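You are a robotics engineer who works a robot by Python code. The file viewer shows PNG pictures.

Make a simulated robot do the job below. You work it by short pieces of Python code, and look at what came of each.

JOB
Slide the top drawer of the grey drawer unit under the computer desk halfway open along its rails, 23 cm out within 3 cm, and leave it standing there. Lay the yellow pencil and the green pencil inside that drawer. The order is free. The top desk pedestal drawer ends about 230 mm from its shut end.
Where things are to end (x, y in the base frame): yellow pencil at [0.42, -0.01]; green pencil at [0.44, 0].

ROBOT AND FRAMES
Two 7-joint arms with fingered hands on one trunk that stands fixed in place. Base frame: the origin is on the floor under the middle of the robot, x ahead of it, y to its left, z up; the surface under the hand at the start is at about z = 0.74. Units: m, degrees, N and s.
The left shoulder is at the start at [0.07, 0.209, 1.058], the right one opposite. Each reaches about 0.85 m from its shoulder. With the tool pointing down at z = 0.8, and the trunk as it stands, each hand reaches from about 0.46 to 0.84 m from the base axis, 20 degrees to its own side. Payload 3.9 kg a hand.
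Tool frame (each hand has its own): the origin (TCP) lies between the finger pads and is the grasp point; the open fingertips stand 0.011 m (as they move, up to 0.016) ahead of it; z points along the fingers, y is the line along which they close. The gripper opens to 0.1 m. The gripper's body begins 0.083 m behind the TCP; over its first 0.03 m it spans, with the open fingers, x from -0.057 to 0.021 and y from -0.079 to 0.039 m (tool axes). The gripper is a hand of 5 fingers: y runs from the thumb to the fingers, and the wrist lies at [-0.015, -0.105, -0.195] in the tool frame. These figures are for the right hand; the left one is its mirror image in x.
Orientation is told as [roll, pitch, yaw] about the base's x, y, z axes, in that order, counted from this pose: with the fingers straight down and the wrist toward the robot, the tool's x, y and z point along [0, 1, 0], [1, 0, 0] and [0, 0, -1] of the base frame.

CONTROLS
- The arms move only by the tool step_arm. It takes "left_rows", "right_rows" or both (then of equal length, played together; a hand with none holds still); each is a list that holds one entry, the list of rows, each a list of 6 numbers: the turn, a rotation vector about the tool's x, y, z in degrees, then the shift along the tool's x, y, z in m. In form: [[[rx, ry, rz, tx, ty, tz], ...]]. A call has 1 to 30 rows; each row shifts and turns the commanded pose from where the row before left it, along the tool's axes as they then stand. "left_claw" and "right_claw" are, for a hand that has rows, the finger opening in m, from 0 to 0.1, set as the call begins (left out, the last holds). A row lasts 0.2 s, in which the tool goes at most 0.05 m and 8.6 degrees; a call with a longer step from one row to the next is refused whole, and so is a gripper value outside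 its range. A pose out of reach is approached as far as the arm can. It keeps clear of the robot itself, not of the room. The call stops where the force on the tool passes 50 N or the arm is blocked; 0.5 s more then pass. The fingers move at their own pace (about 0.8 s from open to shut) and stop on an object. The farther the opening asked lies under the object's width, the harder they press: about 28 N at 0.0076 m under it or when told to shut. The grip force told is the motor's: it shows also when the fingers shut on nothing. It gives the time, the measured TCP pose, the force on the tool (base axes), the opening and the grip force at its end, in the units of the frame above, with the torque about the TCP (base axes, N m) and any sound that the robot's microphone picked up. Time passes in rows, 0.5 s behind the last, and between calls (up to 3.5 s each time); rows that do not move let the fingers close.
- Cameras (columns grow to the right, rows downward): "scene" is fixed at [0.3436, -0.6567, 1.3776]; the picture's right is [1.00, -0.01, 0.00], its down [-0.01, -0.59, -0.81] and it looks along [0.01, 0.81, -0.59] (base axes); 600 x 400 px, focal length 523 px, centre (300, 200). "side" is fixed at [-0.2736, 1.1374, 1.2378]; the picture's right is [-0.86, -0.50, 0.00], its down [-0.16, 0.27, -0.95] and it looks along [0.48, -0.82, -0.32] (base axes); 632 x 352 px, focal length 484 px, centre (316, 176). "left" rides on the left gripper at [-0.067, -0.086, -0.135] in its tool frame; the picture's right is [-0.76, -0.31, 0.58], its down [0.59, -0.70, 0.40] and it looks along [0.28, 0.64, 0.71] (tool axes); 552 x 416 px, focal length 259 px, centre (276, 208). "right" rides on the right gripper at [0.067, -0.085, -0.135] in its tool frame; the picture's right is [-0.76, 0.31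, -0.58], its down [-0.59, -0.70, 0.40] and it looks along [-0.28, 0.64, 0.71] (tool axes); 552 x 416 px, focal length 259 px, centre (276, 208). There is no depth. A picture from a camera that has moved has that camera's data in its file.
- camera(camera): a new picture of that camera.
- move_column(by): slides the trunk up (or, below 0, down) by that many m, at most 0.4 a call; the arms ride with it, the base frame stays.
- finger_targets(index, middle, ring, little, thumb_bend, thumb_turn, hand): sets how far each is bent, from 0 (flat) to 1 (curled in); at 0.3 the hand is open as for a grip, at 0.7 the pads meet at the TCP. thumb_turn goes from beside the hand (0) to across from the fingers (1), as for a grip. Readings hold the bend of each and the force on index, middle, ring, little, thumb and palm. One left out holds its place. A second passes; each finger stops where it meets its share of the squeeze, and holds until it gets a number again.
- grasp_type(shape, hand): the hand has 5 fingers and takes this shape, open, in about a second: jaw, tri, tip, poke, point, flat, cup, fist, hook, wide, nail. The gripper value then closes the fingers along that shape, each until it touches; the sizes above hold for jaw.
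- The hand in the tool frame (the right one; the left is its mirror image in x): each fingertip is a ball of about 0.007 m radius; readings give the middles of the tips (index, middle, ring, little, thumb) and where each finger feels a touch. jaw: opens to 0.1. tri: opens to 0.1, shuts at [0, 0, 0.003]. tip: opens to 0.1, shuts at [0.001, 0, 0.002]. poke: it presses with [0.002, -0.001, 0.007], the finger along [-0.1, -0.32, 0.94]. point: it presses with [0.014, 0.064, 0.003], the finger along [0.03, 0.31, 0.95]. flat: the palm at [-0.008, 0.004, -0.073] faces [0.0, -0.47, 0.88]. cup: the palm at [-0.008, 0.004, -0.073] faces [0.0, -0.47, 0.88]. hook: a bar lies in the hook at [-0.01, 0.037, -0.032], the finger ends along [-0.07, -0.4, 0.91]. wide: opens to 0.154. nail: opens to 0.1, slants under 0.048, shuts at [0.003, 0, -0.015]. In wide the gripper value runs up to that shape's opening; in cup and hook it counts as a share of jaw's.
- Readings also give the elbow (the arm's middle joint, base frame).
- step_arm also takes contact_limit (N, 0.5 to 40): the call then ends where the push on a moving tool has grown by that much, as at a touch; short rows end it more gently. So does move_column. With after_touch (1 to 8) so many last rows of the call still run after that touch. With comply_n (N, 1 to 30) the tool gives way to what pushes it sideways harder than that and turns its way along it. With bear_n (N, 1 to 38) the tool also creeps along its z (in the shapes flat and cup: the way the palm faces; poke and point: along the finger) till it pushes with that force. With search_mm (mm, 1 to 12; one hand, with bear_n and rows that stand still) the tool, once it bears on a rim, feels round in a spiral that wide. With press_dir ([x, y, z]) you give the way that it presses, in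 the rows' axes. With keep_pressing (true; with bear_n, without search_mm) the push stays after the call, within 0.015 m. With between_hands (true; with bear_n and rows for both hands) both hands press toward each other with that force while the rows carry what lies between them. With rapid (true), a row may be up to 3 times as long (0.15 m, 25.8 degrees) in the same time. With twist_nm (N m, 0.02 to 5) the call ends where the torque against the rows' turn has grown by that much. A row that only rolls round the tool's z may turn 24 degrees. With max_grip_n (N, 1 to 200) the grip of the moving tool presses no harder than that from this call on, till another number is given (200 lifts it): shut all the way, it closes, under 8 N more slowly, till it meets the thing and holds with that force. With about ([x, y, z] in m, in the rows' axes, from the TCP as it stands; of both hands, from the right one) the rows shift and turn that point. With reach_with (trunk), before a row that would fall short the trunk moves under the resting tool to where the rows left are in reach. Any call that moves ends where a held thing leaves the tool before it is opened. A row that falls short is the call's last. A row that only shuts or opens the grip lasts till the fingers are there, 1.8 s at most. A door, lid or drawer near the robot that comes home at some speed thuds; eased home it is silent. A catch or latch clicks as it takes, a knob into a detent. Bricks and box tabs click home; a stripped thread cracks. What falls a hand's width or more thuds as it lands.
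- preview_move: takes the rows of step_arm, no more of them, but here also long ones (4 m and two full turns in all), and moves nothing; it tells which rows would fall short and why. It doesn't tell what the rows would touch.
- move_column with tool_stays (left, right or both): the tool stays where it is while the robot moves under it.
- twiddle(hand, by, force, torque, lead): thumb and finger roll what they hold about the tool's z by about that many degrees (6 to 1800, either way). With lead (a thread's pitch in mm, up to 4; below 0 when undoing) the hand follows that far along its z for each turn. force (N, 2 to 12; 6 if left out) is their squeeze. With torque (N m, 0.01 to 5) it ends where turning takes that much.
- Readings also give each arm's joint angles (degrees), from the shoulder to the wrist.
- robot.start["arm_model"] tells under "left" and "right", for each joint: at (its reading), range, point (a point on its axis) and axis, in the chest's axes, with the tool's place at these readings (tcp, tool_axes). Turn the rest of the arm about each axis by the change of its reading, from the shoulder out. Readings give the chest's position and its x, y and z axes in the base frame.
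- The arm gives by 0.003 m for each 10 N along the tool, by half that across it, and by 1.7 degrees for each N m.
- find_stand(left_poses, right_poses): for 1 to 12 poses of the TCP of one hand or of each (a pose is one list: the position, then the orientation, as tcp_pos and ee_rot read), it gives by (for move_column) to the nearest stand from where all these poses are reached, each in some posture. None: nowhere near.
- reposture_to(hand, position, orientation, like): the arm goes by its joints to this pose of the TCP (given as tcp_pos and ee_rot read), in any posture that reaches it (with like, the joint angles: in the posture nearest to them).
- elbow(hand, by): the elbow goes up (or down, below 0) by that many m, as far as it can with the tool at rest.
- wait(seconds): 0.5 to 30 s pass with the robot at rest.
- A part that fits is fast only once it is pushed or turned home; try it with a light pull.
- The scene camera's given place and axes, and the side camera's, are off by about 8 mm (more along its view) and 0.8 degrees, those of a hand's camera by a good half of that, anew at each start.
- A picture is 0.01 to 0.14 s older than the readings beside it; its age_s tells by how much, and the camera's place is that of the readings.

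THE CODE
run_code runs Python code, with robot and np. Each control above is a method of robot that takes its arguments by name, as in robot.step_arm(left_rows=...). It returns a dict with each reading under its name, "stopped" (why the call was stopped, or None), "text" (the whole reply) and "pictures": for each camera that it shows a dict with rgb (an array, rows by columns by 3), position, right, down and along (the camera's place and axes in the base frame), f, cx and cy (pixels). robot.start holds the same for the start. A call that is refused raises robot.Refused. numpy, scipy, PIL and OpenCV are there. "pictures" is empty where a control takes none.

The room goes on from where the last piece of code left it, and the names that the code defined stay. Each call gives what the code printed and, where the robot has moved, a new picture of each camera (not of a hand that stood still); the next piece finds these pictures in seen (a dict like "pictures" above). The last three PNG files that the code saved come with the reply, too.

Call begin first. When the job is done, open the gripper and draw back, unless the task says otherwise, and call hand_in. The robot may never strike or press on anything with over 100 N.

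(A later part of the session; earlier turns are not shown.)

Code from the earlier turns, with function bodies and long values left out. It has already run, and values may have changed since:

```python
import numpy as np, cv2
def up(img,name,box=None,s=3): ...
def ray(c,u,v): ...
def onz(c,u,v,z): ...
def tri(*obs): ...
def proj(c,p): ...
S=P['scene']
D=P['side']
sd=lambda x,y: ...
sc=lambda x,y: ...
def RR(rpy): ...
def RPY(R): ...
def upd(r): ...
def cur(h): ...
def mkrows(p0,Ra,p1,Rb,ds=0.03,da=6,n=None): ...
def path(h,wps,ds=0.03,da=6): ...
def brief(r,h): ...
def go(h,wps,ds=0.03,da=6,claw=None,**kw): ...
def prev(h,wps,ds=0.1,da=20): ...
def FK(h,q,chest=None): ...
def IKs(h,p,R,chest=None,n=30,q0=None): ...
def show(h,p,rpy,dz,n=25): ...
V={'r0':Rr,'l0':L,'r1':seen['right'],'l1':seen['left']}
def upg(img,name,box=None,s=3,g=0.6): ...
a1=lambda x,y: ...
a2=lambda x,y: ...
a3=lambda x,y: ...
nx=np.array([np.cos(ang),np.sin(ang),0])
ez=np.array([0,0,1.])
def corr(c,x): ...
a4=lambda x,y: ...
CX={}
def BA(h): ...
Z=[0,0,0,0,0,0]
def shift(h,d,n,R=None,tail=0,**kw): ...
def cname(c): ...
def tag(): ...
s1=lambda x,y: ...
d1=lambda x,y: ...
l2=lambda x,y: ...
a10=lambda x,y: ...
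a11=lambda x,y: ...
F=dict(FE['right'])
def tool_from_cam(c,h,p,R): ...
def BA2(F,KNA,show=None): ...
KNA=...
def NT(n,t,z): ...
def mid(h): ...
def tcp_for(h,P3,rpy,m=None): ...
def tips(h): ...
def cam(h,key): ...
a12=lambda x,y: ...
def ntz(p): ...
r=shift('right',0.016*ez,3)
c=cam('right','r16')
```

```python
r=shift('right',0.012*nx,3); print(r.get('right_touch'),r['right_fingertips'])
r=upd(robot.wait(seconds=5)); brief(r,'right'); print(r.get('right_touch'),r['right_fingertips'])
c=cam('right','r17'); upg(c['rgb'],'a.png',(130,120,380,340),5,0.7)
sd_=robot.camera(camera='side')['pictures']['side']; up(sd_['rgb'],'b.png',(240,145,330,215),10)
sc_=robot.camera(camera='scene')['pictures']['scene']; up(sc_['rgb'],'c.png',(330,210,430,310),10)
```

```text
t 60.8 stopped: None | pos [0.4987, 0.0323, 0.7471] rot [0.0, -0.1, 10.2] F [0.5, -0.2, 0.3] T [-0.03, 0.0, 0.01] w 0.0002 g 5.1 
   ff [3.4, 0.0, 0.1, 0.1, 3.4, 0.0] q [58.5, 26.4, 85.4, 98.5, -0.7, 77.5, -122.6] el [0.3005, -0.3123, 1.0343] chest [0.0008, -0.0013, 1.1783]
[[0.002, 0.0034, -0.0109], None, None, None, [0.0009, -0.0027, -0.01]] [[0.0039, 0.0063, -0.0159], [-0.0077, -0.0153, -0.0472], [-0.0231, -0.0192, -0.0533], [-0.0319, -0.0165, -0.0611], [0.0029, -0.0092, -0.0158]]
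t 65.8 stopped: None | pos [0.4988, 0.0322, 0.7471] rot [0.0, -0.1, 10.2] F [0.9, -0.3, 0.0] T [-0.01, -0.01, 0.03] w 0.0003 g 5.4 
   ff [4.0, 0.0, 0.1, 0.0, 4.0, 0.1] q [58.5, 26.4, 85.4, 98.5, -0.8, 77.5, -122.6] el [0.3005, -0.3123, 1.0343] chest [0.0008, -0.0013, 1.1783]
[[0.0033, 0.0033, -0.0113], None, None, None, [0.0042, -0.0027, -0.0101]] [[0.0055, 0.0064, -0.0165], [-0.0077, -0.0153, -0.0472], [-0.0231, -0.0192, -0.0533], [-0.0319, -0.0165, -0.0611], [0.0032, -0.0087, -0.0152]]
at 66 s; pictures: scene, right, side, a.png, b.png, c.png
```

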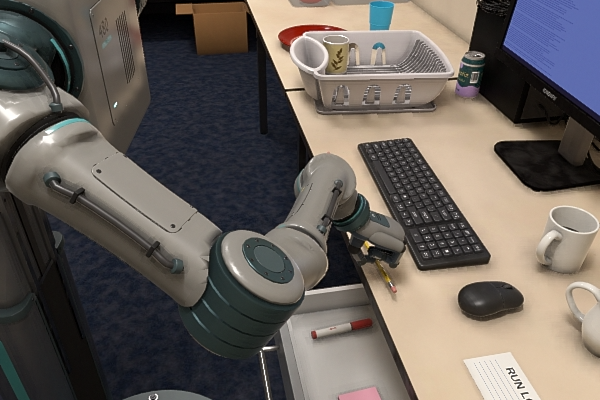

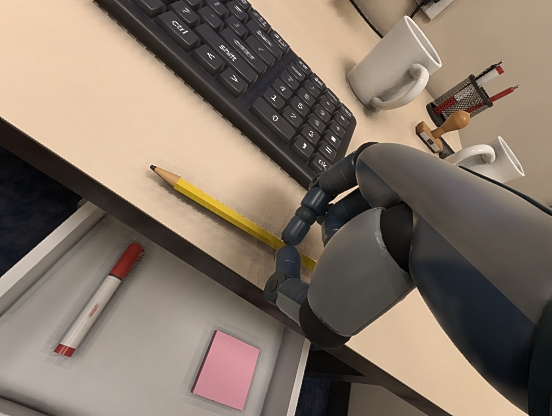

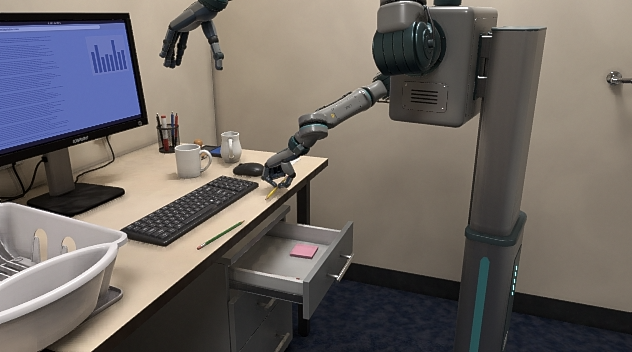

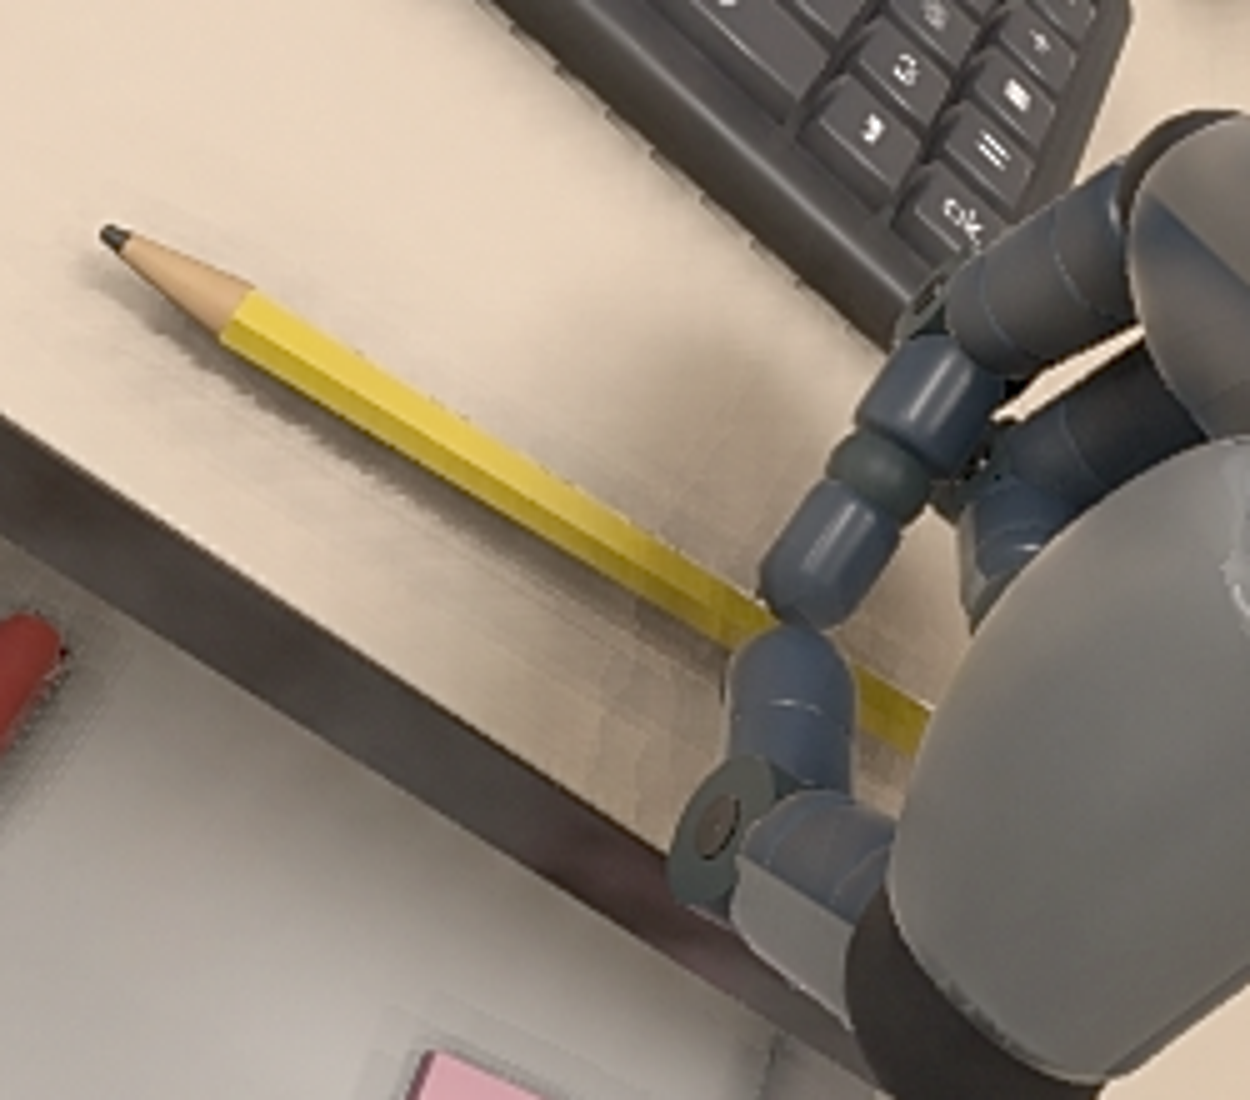

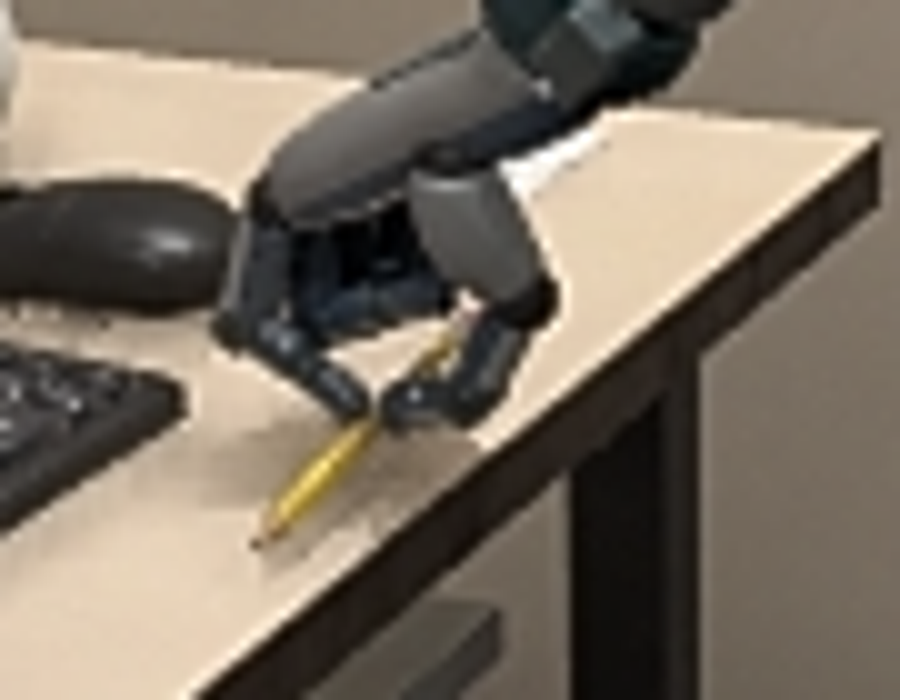

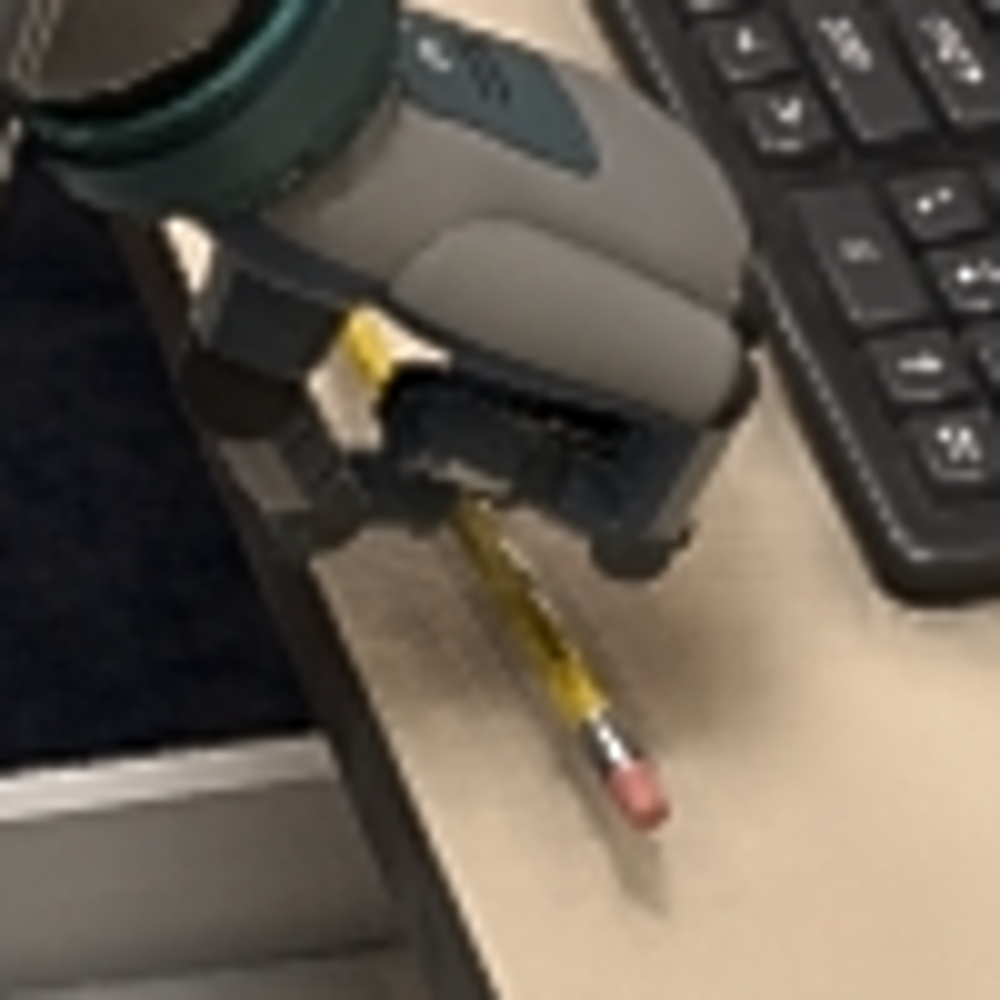

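```python
p,R=cur('right');Dc=corr(D,CX['side']);Sc=corr(S,CX['scene']);c=corr(V['r17'],CX['right'])
def ontool(c,u,v,x,p=p,R=R):
    o,d=ray(c,u,v);o=R.T@(o-p);d=R.T@d;return (o+d*(x-o[0])/d[0]).round(4)
for nm,(x,y) in dict(pinch=(375,415),ip_out=(495,412),ip_low=(470,425),mcp_out=(560,295),base=(510,175),pip_out=(210,330),pip_low=(228,350),dip_low=(290,385),knuckle=(245,205),back=(300,125),ring_low=(640,92),ring_out=(700,40)).items():
    print(nm,ontool(Dc,240+x/10,145+y/10,0.004))
print('littlePIP low',ontool(Sc,330+63,210+58,-0.045),ontool(Sc,330+69,210+54,-0.045))
print('IP disc',tri((c,273,286),(Dc,240+47,145+40.3))); q=tri((c,273,286),(Dc,240+47,145+40.3))[0];print(R.T@(q-p))
q=tri((c,130+103/5,120+232/5),(Dc,240+25.2,145+54.6));print('pencil tip',q,R.T@(q[0]-p))
q=tri((Sc,330+64.5,210+81.5),(Dc,240+47.2,145+31.2));print('pencil er',q,R.T@(q[0]-p))
```

```text
pinch [ 0.004   0.0003 -0.0088]
ip_out [ 0.004  -0.0381 -0.0146]
ip_low [ 0.004  -0.0301 -0.0096]
mcp_out [ 0.004  -0.059  -0.0531]
base [ 0.004  -0.0438 -0.0876]
pip_out [ 0.004   0.0535 -0.0288]
pip_low [ 0.004   0.0478 -0.0232]
dip_low [ 0.004   0.0278 -0.0147]
knuckle [ 0.004   0.0407 -0.0691]
back [ 0.004   0.0222 -0.0955]
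ring_low [ 0.004  -0.0839 -0.1164]
ring_out [ 0.004  -0.102  -0.1334]
littlePIP low [-0.045   0.0112 -0.0326] [-0.045   0.0208 -0.04  ]
IP disc (array([0.4665, 0.0343, 0.765 ]), [0.0005, 0.0005])
[ 0.0078 -0.0314 -0.018 ]
pencil tip (array([0.4784, 0.1251, 0.7481]), [0.0004, 0.0004]) [ 0.095  -0.0036 -0.001 ]
pencil er (array([ 0.5172, -0.0451,  0.7608]), [0.0007, 0.0007]) [-0.0793  0.0044 -0.0137]
at 66 s; pictures: none, as the robot has not moved
```

```python
mY=np.array([0.008,0.0004,-0.008])
rpyP=[4,12,-22]
p,R=cur('right')
w=[(p+0.015*ez,R),(tcp_for('right',NT(0.42,-0.065,0.775),[0,3,5],mY),[0,3,5]),(tcp_for('right',NT(0.395,-0.078,0.76),rpyP,mY),rpyP)]
r=prev('right',w,ds=0.015,da=4)
print(robot.find_stand(right_poses=[list(tcp_for('right',NT(0.414,-0.08,0.49),rpyP,mY))+rpyP])['text'])
if 'would fall short' not in r['text']:
    r=go('right',w,ds=0.012,da=3); print(r.get('right_touch'))
```

```text
16 every row is in reach
right fingertips at the last pose, as now bent (base frame): [[0.408, -0.01, 0.765], [0.388, -0.018, 0.799], [0.38, -0.032, 0.805], [0.379, -0.042, 0.812], [0.393, -0.006, 0.769]]
by: -0.2
t 70.1 stopped: None | pos [0.3983, -0.0104, 0.7527] rot [4.2, 11.9, -21.8] F [0.2, 0.3, -0.4] T [0.02, -0.01, 0.05] w 0.0003 g 5.3 
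   ff [3.8, 0.0, 0.1, 0.1, 3.7, 0.0] q [54.0, 33.3, 86.4, 115.2, -6.1, 105.8, -102.3] el [0.2783, -0.3415, 1.0232] chest [0.0004, -0.0003, 1.1771]
[[0.0031, 0.0027, -0.01], None, None, None, [0.0036, -0.0026, -0.0095]]
at 70 s; pictures: scene, right, side
```

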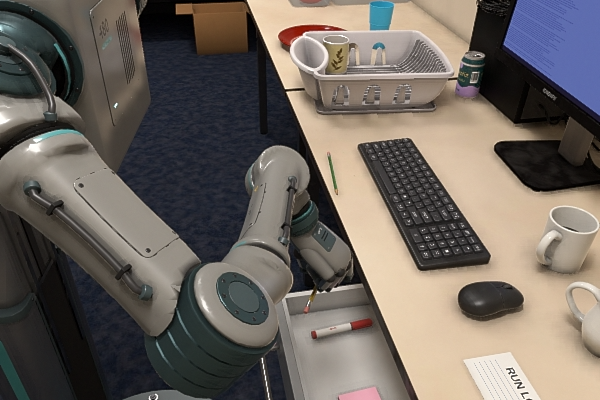

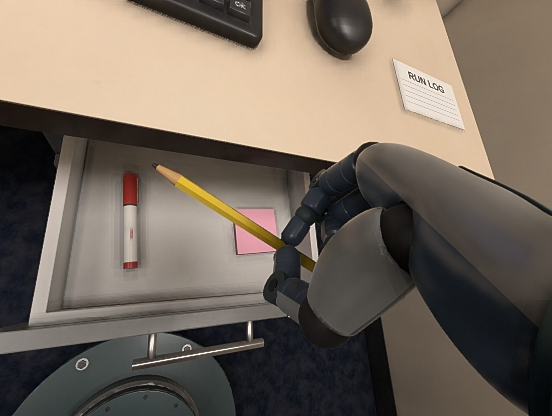

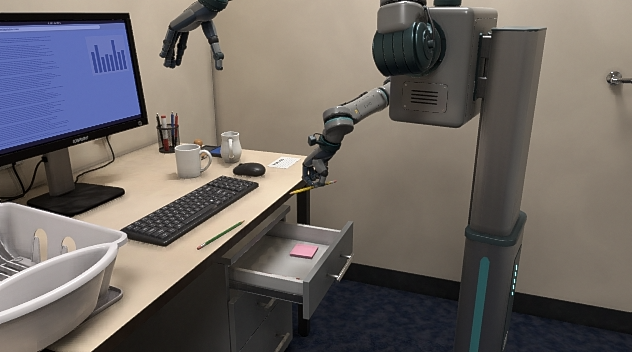

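```python
V['r18']=seen['right'];V['r18']['n']='right'
r=upd(robot.move_column(by=-0.19,contact_limit=6)); brief(r,'right'); print(r.get('right_touch'))
if not r['stopped']:
    r=go('right',[(tcp_for('right',NT(0.414,-0.08,0.535),rpyP,mY),rpyP)],ds=0.008,contact_limit=4); print(r.get('right_touch'))
c=cam('right','r19'); upg(c['rgb'],'a.png',None,2,0.8)
V['d2']=robot.camera(camera='side')['pictures']['side']; up(V['d2']['rgb'],'b.png',(240,180,370,310),8)
V['s2']=robot.camera(camera='scene')['pictures']['scene']; up(V['s2']['rgb'],'c.png',(260,260,400,400),8)
```

```text
t 82.5 stopped: None | pos [0.398, -0.0088, 0.5632] rot [4.2, 11.9, -21.8] F [0.0, -0.7, -0.5] T [-0.01, -0.01, 0.0] w 0.0003 g 5.2 
   ff [3.8, 0.1, 0.1, 0.0, 3.8, 0.0] q [53.7, 33.2, 86.6, 115.0, -6.2, 105.8, -102.5] el [0.2756, -0.3396, 0.8345] chest [0.0014, -0.0004, 0.9873]
[[0.0027, 0.0027, -0.0106], None, None, None, [0.0036, -0.0034, -0.0101]]
t 84.5 stopped: None | pos [0.4161, -0.0103, 0.5256] rot [4.2, 12.0, -21.8] F [-0.3, -0.7, 0.5] T [0.01, 0.02, -0.01] w 0.0003 g 5.4 
   ff [3.7, 0.0, 0.1, 0.0, 3.8, 0.0] q [51.0, 31.1, 86.5, 106.9, -5.1, 98.2, -101.1] el [0.2731, -0.3312, 0.8206] chest [0.0014, -0.0003, 0.9873]
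[[0.0032, 0.0025, -0.011], None, None, None, [0.0033, -0.0035, -0.0101]]
at 84 s; pictures: scene, right, left, side, a.png, b.png, c.png
```

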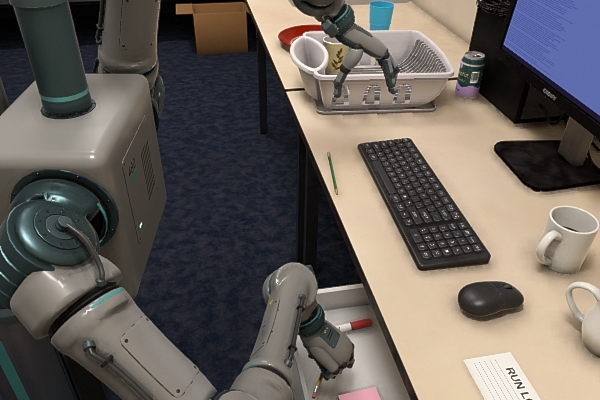

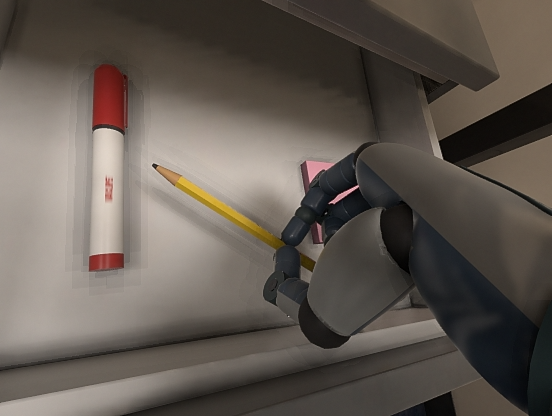

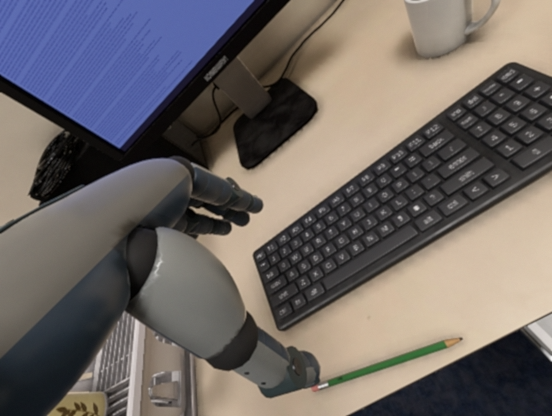

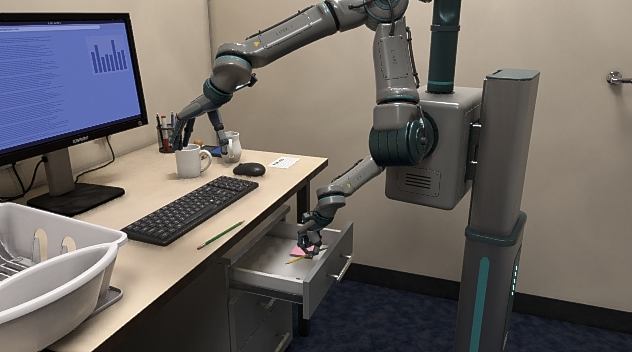

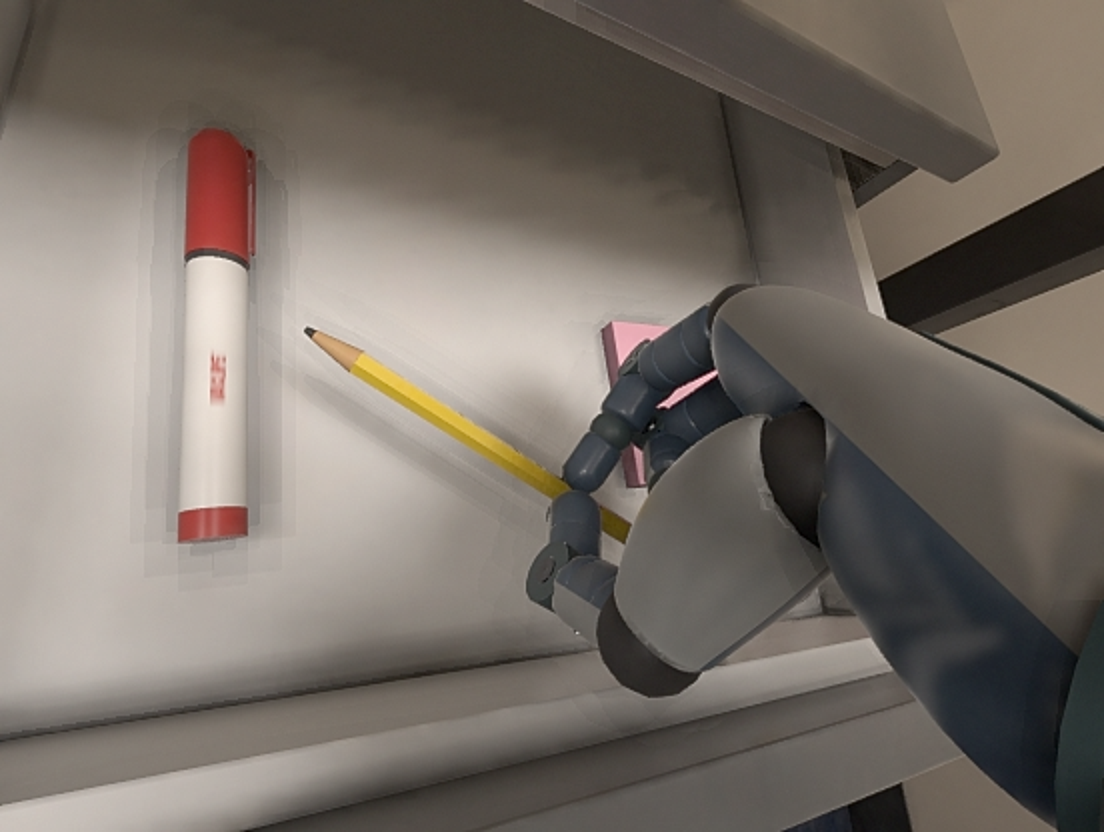

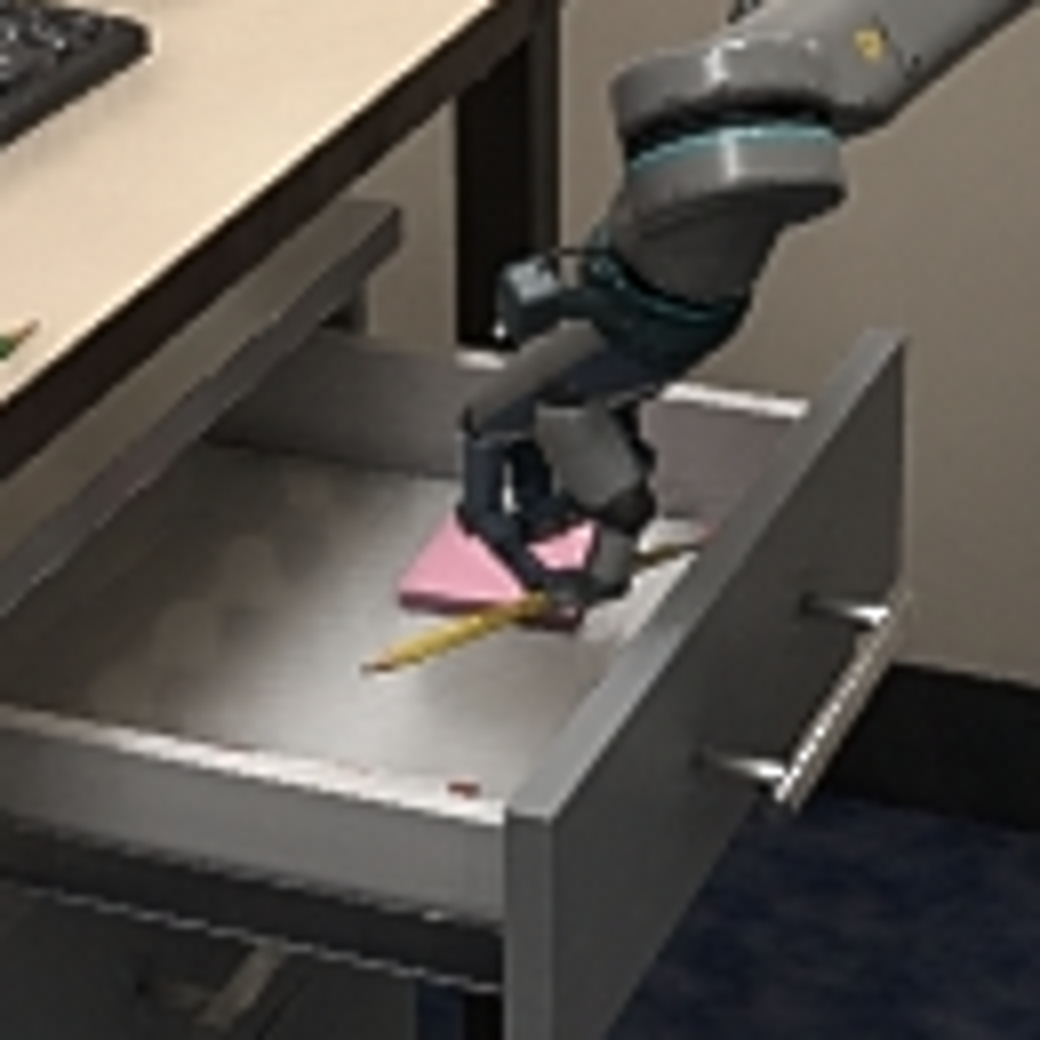

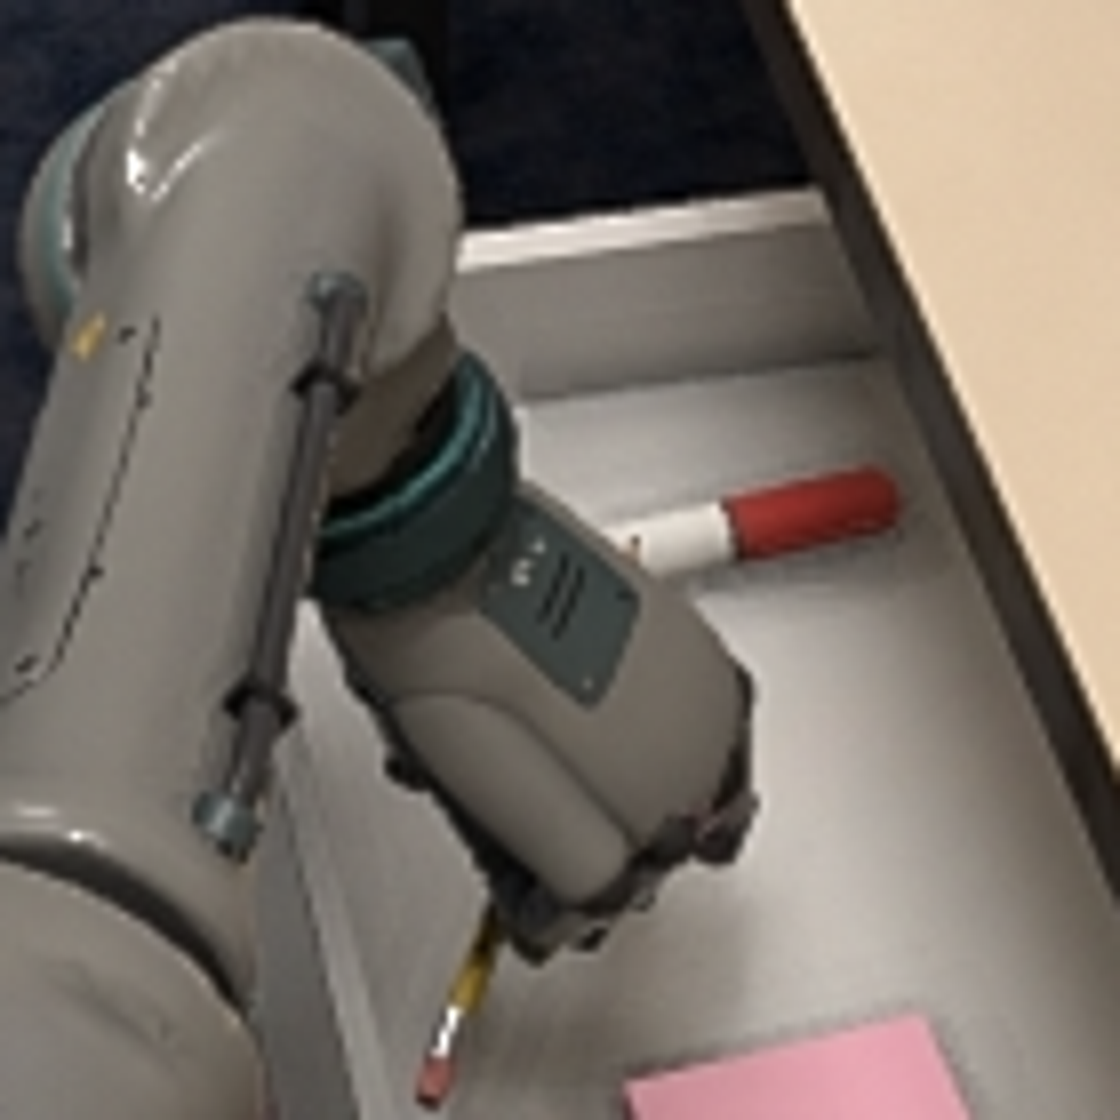

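```python
a19=lambda x,y:(V['r19'],x/2,y/2)
F['padBL'].append(a19(612,321)); F['mkA'].append(a19(213,531)); 
F['padBL'].append((V['r18'],235.5,208.5))
F['hYtip']=[a19(305,328),(D,240+360/8,180+670/8)]
F['hYer']=[(S,260+430/8,260+1098/8),(D,240+715/8,180+528/8)]
B=BA2(F,KNA,show=['padBL','mkA','hYtip','hYer','padFL'])
c=corr(V['r19'],CX['right'])
for x,y in [(0,740),(300,693),(590,650)]: print('front wall base',ntz(onz(c,x/2,y/2,0.486)))
for x,y in [(0,806),(400,725),(860,640)]: print('front wall top',ntz(onz(c,x/2,y/2,0.546)))
for x,y in [(247,520),(248,400),(249,270)]: print('marker edge',ntz(onz(c,x/2,y/2,0.496)))
print('pad base corner',ntz(onz(c,601/2,333/2,0.486)),ntz(onz(c,628/2,487/2,0.486)))
```

```text
right [-0.17 -0.34 -0.51 -4.19  1.57  0.38] [0.12 0.11 0.1  0.54 0.54 1.01]
left [ 0.43 -0.1  -0.7   4.13 -5.21  3.43] [0.4  0.33 0.27 1.44 1.59 2.45]
scene [ 0.54  0.95 -0.43 -4.   -7.05  5.26] [0.27 0.26 0.23 5.13 5.2  4.  ]
side [-0.03 -0.04 -0.15  0.65 -0.69 -1.04] [0.23 0.21 0.33 5.59 5.86 5.81]
rms 0.74 max 3.3
padFL [ 0.4389 -0.0598  0.4946] n,t 0.4207 -0.1388 sd [0.0013 0.0011 0.0023]
padBL [ 0.5118 -0.0421  0.4961] n,t 0.4956 -0.1347 sd [0.0011 0.001  0.0018]
mkA [0.3968 0.087  0.4938] n,t 0.406 0.0133 sd [0.0007 0.0008 0.003 ]
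hYtip [0.4498 0.0765 0.5327] n,t 0.4563 -0.0068 sd [0.0015 0.0007 0.0031]
hYer [ 0.3902 -0.0892  0.5346] n,t 0.3674 -0.1588 sd [0.0017 0.0021 0.0028]
front wall base [0.3583 0.0537 0.486 ]
front wall base [ 0.3581 -0.0124  0.486 ]
front wall base [ 0.3569 -0.114   0.486 ]
front wall top [0.3582 0.0335 0.546 ]
front wall top [ 0.3584 -0.0303  0.546 ]
front wall top [ 0.3561 -0.1901  0.546 ]
marker edge [0.4089 0.0049 0.496 ]
marker edge [0.4462 0.0076 0.496 ]
marker edge [0.492  0.0109 0.496 ]
pad base corner [ 0.4947 -0.135   0.486 ] [ 0.4205 -0.1406  0.486 ]
at 84 s; pictures: none, as the robot has not moved
```

```python
r=shift('right',-0.032*ez+0.001*nx,8,contact_limit=3); tips('right')
if not r['stopped']:
    r=shift('right',-0.018*ez,18,contact_limit=1.8); tips('right'); print(r.get('right_touch'))
c=cam('right','r20'); upg(c['rgb'],'a.png',None,2,0.8)
```

```text
t 86.5 stopped: None | pos [0.4159, -0.0107, 0.4949] rot [4.2, 11.9, -21.8] F [0.2, -0.1, -0.3] T [0.03, 0.03, 0.01] w 0.0003 g 4.9 
   ff [3.7, 0.0, 0.1, 0.0, 3.8, 0.0] q [48.0, 29.7, 86.1, 102.2, -6.2, 93.8, -99.3] el [0.2653, -0.3265, 0.8077] chest [-0.0005, 0.0007, 0.9864]
   index [ 0.4265 -0.0103  0.5101] n,t 0.4175 -0.0879
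   thumb [ 0.4117 -0.0075  0.511 ] n,t 0.4035 -0.0824
t 89.4 stopped: stopped in row 12 (right hand): the force on the tool changed by as much as was asked; the commanded pose now lies on the row's line, as far along as the tool got | pos [0.4141, -0.0096, 0.4845] rot [4.2, 11.9, -21.8] F [-0.6, -0.2, 0.2] T [-0.02, -0.03, -0.03] w 0.0003 g 5.3 
   ff [4.2, 0.0, 0.0, 0.0, 4.3, 0.0] q [47.3, 29.2, 85.7, 100.7, -6.3, 92.4, -98.4] el [0.2656, -0.3213, 0.8042] chest [-0.0006, 0.0007, 0.9863]
   index [ 0.4237 -0.0096  0.4995] n,t 0.4148 -0.0866
   thumb [ 0.4099 -0.0064  0.5006] n,t 0.4019 -0.081
[[0.0035, 0.0027, -0.0113], None, None, None, [0.0014, -0.0026, -0.0096]]
at 89 s; pictures: scene, right, side, a.png
```

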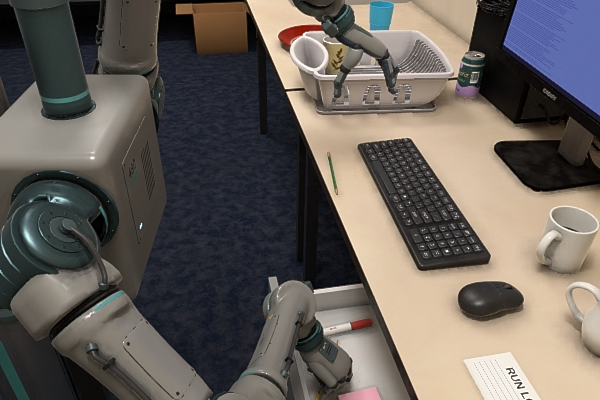

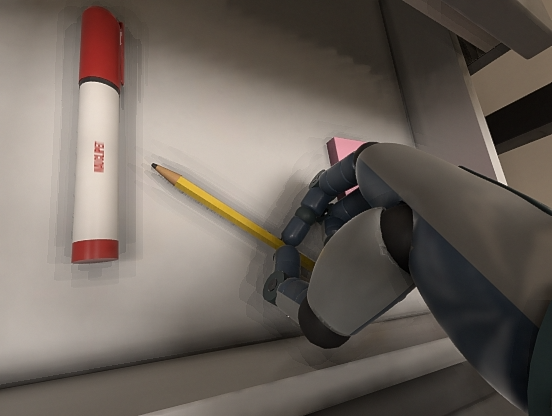

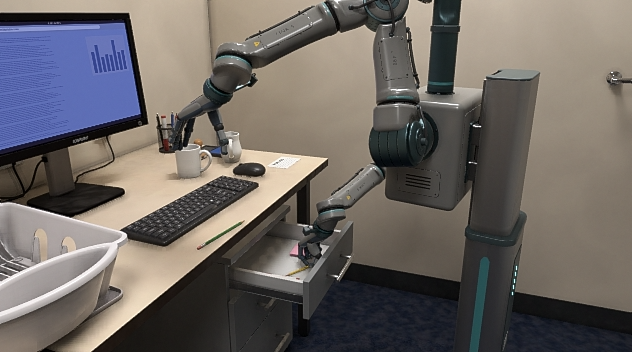

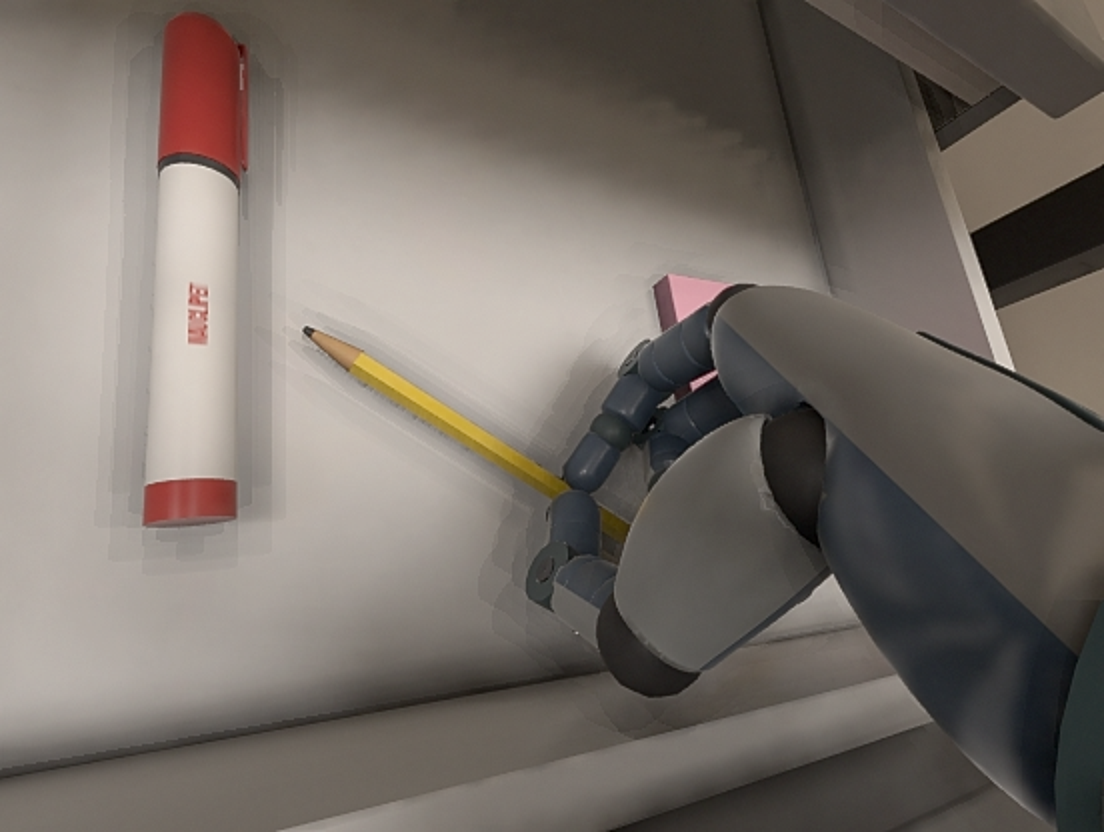

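```python
r=upd(robot.step_arm(right_rows=[[Z]*5],right_claw=0.011)); brief(r,'right'); tips('right'); print(r.get('right_touch'))
r=shift('right',0.03*ez,8,contact_limit=4); print(r.get('right_touch'))
c=cam('right','r21'); upg(c['rgb'],'a.png',None,2,0.8)
```

```text
t 91.5 stopped: None | pos [0.4155, -0.011, 0.4859] rot [4.2, 11.7, -21.8] F [-0.6, 0.4, 5.1] T [0.0, -0.11, 0.01] w 0.0104 g 0.1 
   ff [4.3, 0.1, 0.0, 0.1, 0.0, 0.0] q [47.4, 29.2, 85.7, 100.9, -6.4, 92.5, -98.4] el [0.2631, -0.3215, 0.8067] chest [-0.0009, 0.0007, 0.9864]
   index [ 0.4309 -0.0146  0.4981] n,t 0.421 -0.0928
   thumb [ 0.4078 -0.0059  0.5035] n,t 0.3999 -0.0801
[[0.0067, 0.0117, -0.006], None, None, None, None]
t 93.5 stopped: None | pos [0.4163, -0.0092, 0.5138] rot [4.1, 11.7, -21.7] F [-0.1, -0.2, 0.1] T [0.01, -0.05, -0.03] w 0.0108 g 0.0 
   ff [0.0, 0.0, 0.1, 0.1, 0.1, 0.0] q [50.9, 30.4, 85.4, 105.2, -4.9, 96.4, -99.6] el [0.2739, -0.328, 0.8203] chest [-0.0005, 0.0007, 0.9864]
None
at 93 s; pictures: scene, right, side, a.png
```

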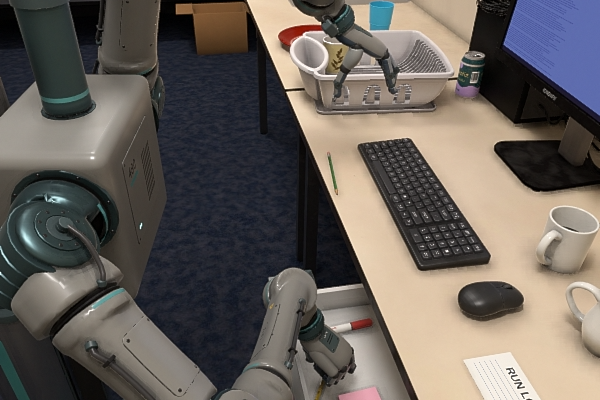

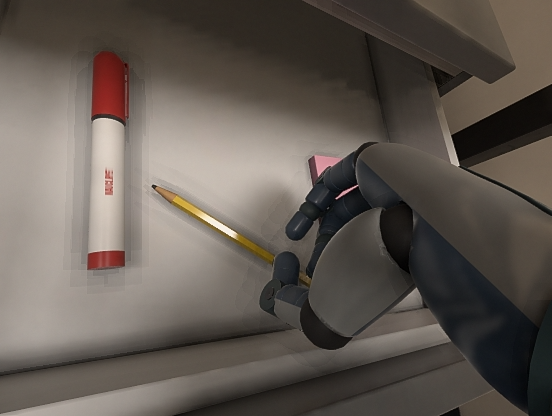

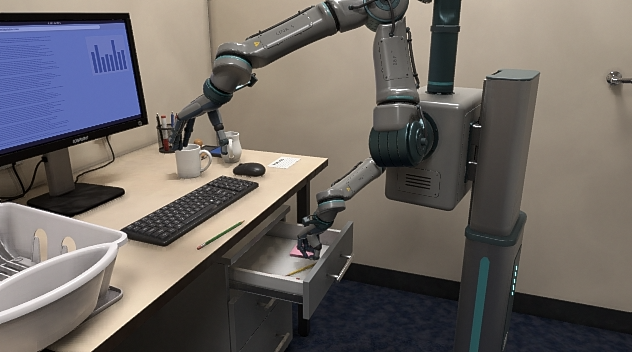

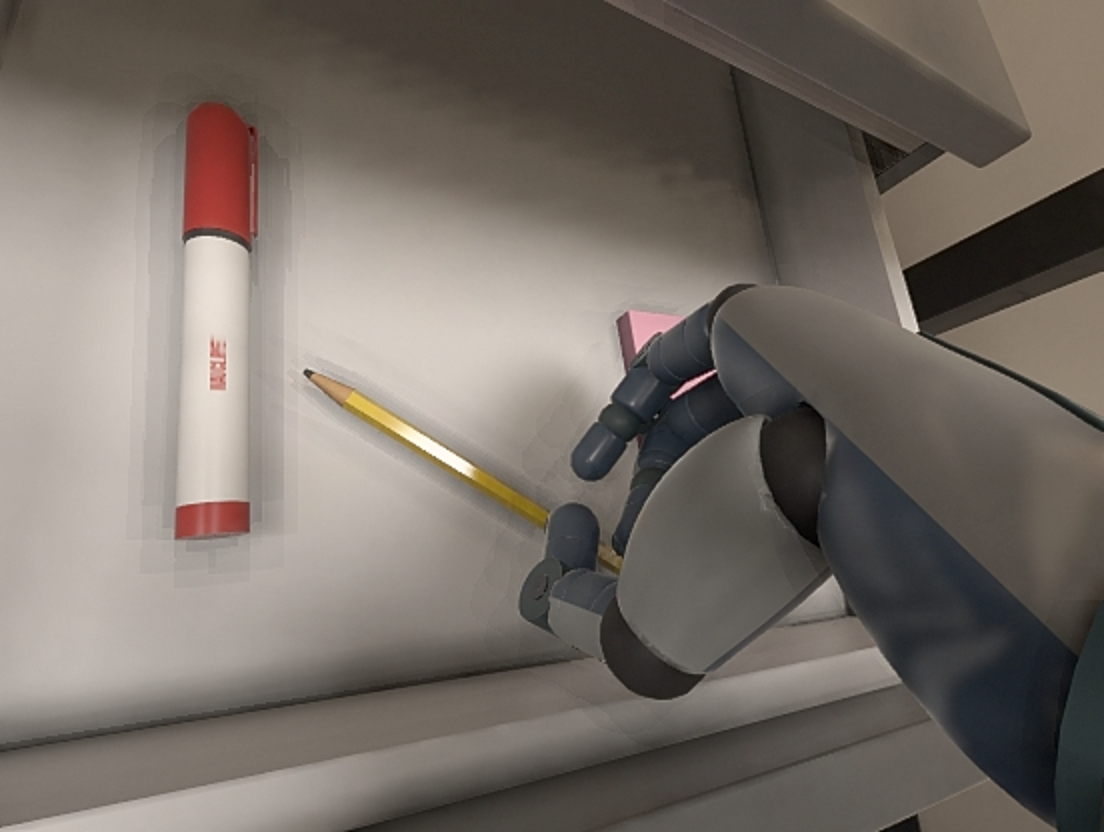

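```python
r=go('right',[(tcp_for('right',NT(0.41,-0.08,0.57),rpyP,mY),rpyP),(tcp_for('right',NT(0.385,-0.10,0.62),[0,12,-10],mY),[0,12,-10])],ds=0.015,da=4)
c=cam('right','r22'); upg(c['rgb'],'a.png',None,2,0.8)
r=upd(robot.move_column(by=0.19)); brief(r,'right')
w=[([0.36,-0.2,0.78],[0,5,10]),([0.36,-0.38,0.76],[0,0,30])]
r=prev('right',w,ds=0.03,da=6)
```

```text
t 95.5 stopped: None | pos [0.3927, -0.0358, 0.6131] rot [-0.4, 12.1, -10.2] F [0.1, 1.0, 0.6] T [-0.01, 0.02, 0.0] w 0.0108 g 0.1 
   ff [0.0, 0.1, 0.1, 0.0, 0.1, 0.0] q [63.5, 39.8, 85.1, 124.0, 2.6, 105.9, -114.9] el [0.285, -0.3721, 0.8773] chest [0.0007, -0.0002, 0.9861]
t 98.4 stopped: None | pos [0.3915, -0.0366, 0.8016] rot [-0.2, 12.2, -10.1] F [0.1, -0.6, 0.2] T [0.03, 0.03, 0.04] w 0.0108 g 0.1 
   ff [0.1, 0.0, 0.0, 0.0, 0.0, 0.1] q [62.7, 39.9, 85.8, 123.9, 2.1, 106.2, -115.4] el [0.2817, -0.3706, 1.0662] chest [0.0007, -0.0005, 1.1765]
13 every row is in reach
right fingertips at the last pose, as now bent (base frame): [[0.368, -0.369, 0.776], [0.353, -0.392, 0.795], [0.356, -0.408, 0.803], [0.362, -0.415, 0.811], [0.347, -0.384, 0.777]]
at 98 s; pictures: scene, right, left, side, a.png
```

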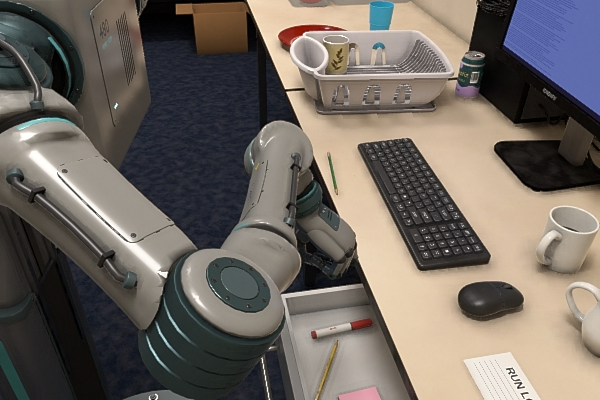

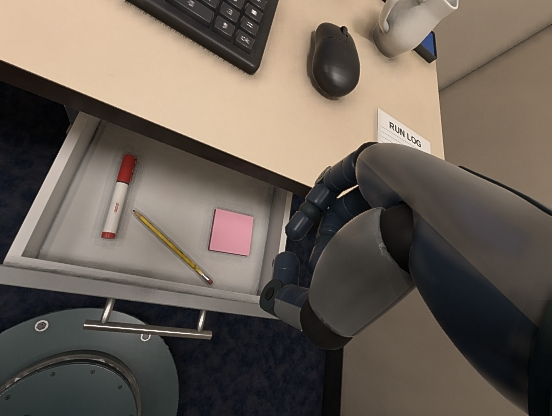

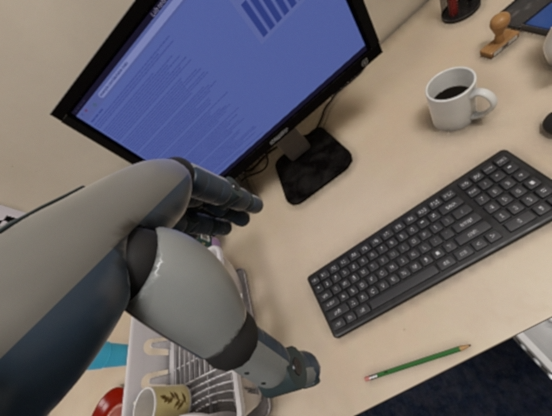

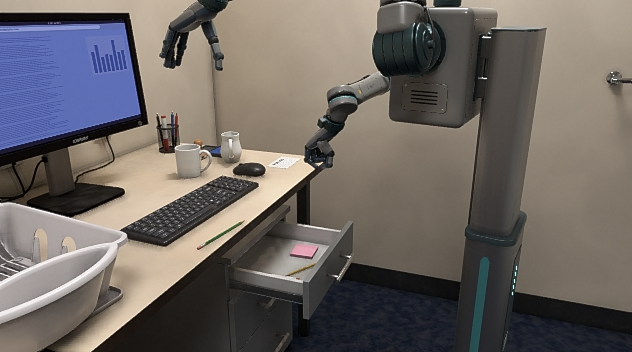

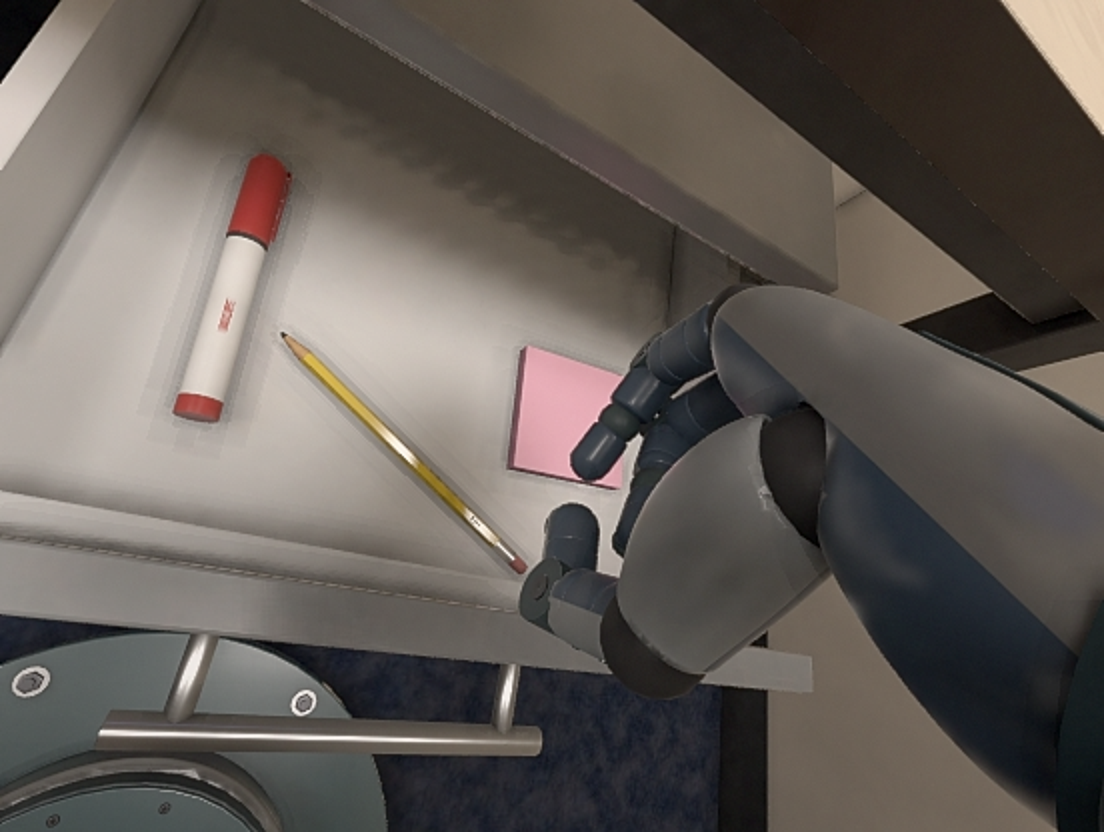

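```python
V['r23']=seen['right'];V['r23']['n']='right'
c=corr(V['r22'],CX['right'])
yt=onz(c,281/2,333/2,0.4925);ye=onz(c,523/2,570/2,0.4925)
print('yellow',ntz(yt),ntz(ye),'centre',((yt+ye)/2).round(4),np.linalg.norm(yt-ye))
print('pad corner',ntz(onz(c,513/2,466/2,0.497)))
r=go('right',w,ds=0.03,da=6)
r=go('left',[([0.47,0.33,0.95],[0,0,3])])
r=upd(robot.elbow(hand='left',by=-0.2)); brief(r,'left')
```

```text
yellow [ 0.4528 -0.0072  0.4925] [ 0.3636 -0.1575  0.4925] centre [ 0.4164 -0.0066  0.4925] 0.1747454643546349
pad corner [ 0.4181 -0.1389  0.497 ]
t 102.4 stopped: None | pos [0.3597, -0.3781, 0.7631] rot [-0.1, 0.3, 29.7] F [-0.4, 0.1, 0.1] T [0.01, 0.01, 0.0] w 0.0108 g 0.1 
   ff [0.0, 0.0, 0.1, 0.0, 0.0, 0.1] q [-20.3, 112.6, 141.6, 116.4, 71.4, -10.9, -164.6] el [0.1255, -0.4816, 1.2567] chest [0.0005, -0.0004, 1.177]
t 104.3 stopped: None | pos [0.4717, 0.3303, 0.9502] rot [0.0, -0.3, 3.0] F [-0.5, 0.0, 0.5] T [-0.02, -0.03, 0.01] w 0.0999 g 0.0 
   ff [0.0, 0.0, 0.0, 0.0, 0.0, 0.1] q [156.3, 4.1, -23.7, 129.2, 122.6, -22.1, -125.8] el [0.2115, 0.2412, 1.4285] chest [0.0007, 0.0005, 1.1766]
t 105.3 stopped: None | pos [0.4729, 0.3297, 0.9506] rot [0.0, -0.4, 3.0] F [0.5, 0.4, -0.3] T [0.02, 0.01, 0.0] w 0.0999 g 0.1 
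   ff [0.0, 0.0, 0.0, 0.0, 0.0, 0.1] q [147.8, -12.5, -30.3, 129.3, 124.1, -39.6, -105.6] el [0.2431, 0.1584, 1.4033] chest [0.0007, -0.0009, 1.1765]
at 105 s; pictures: scene, right, left, side
```

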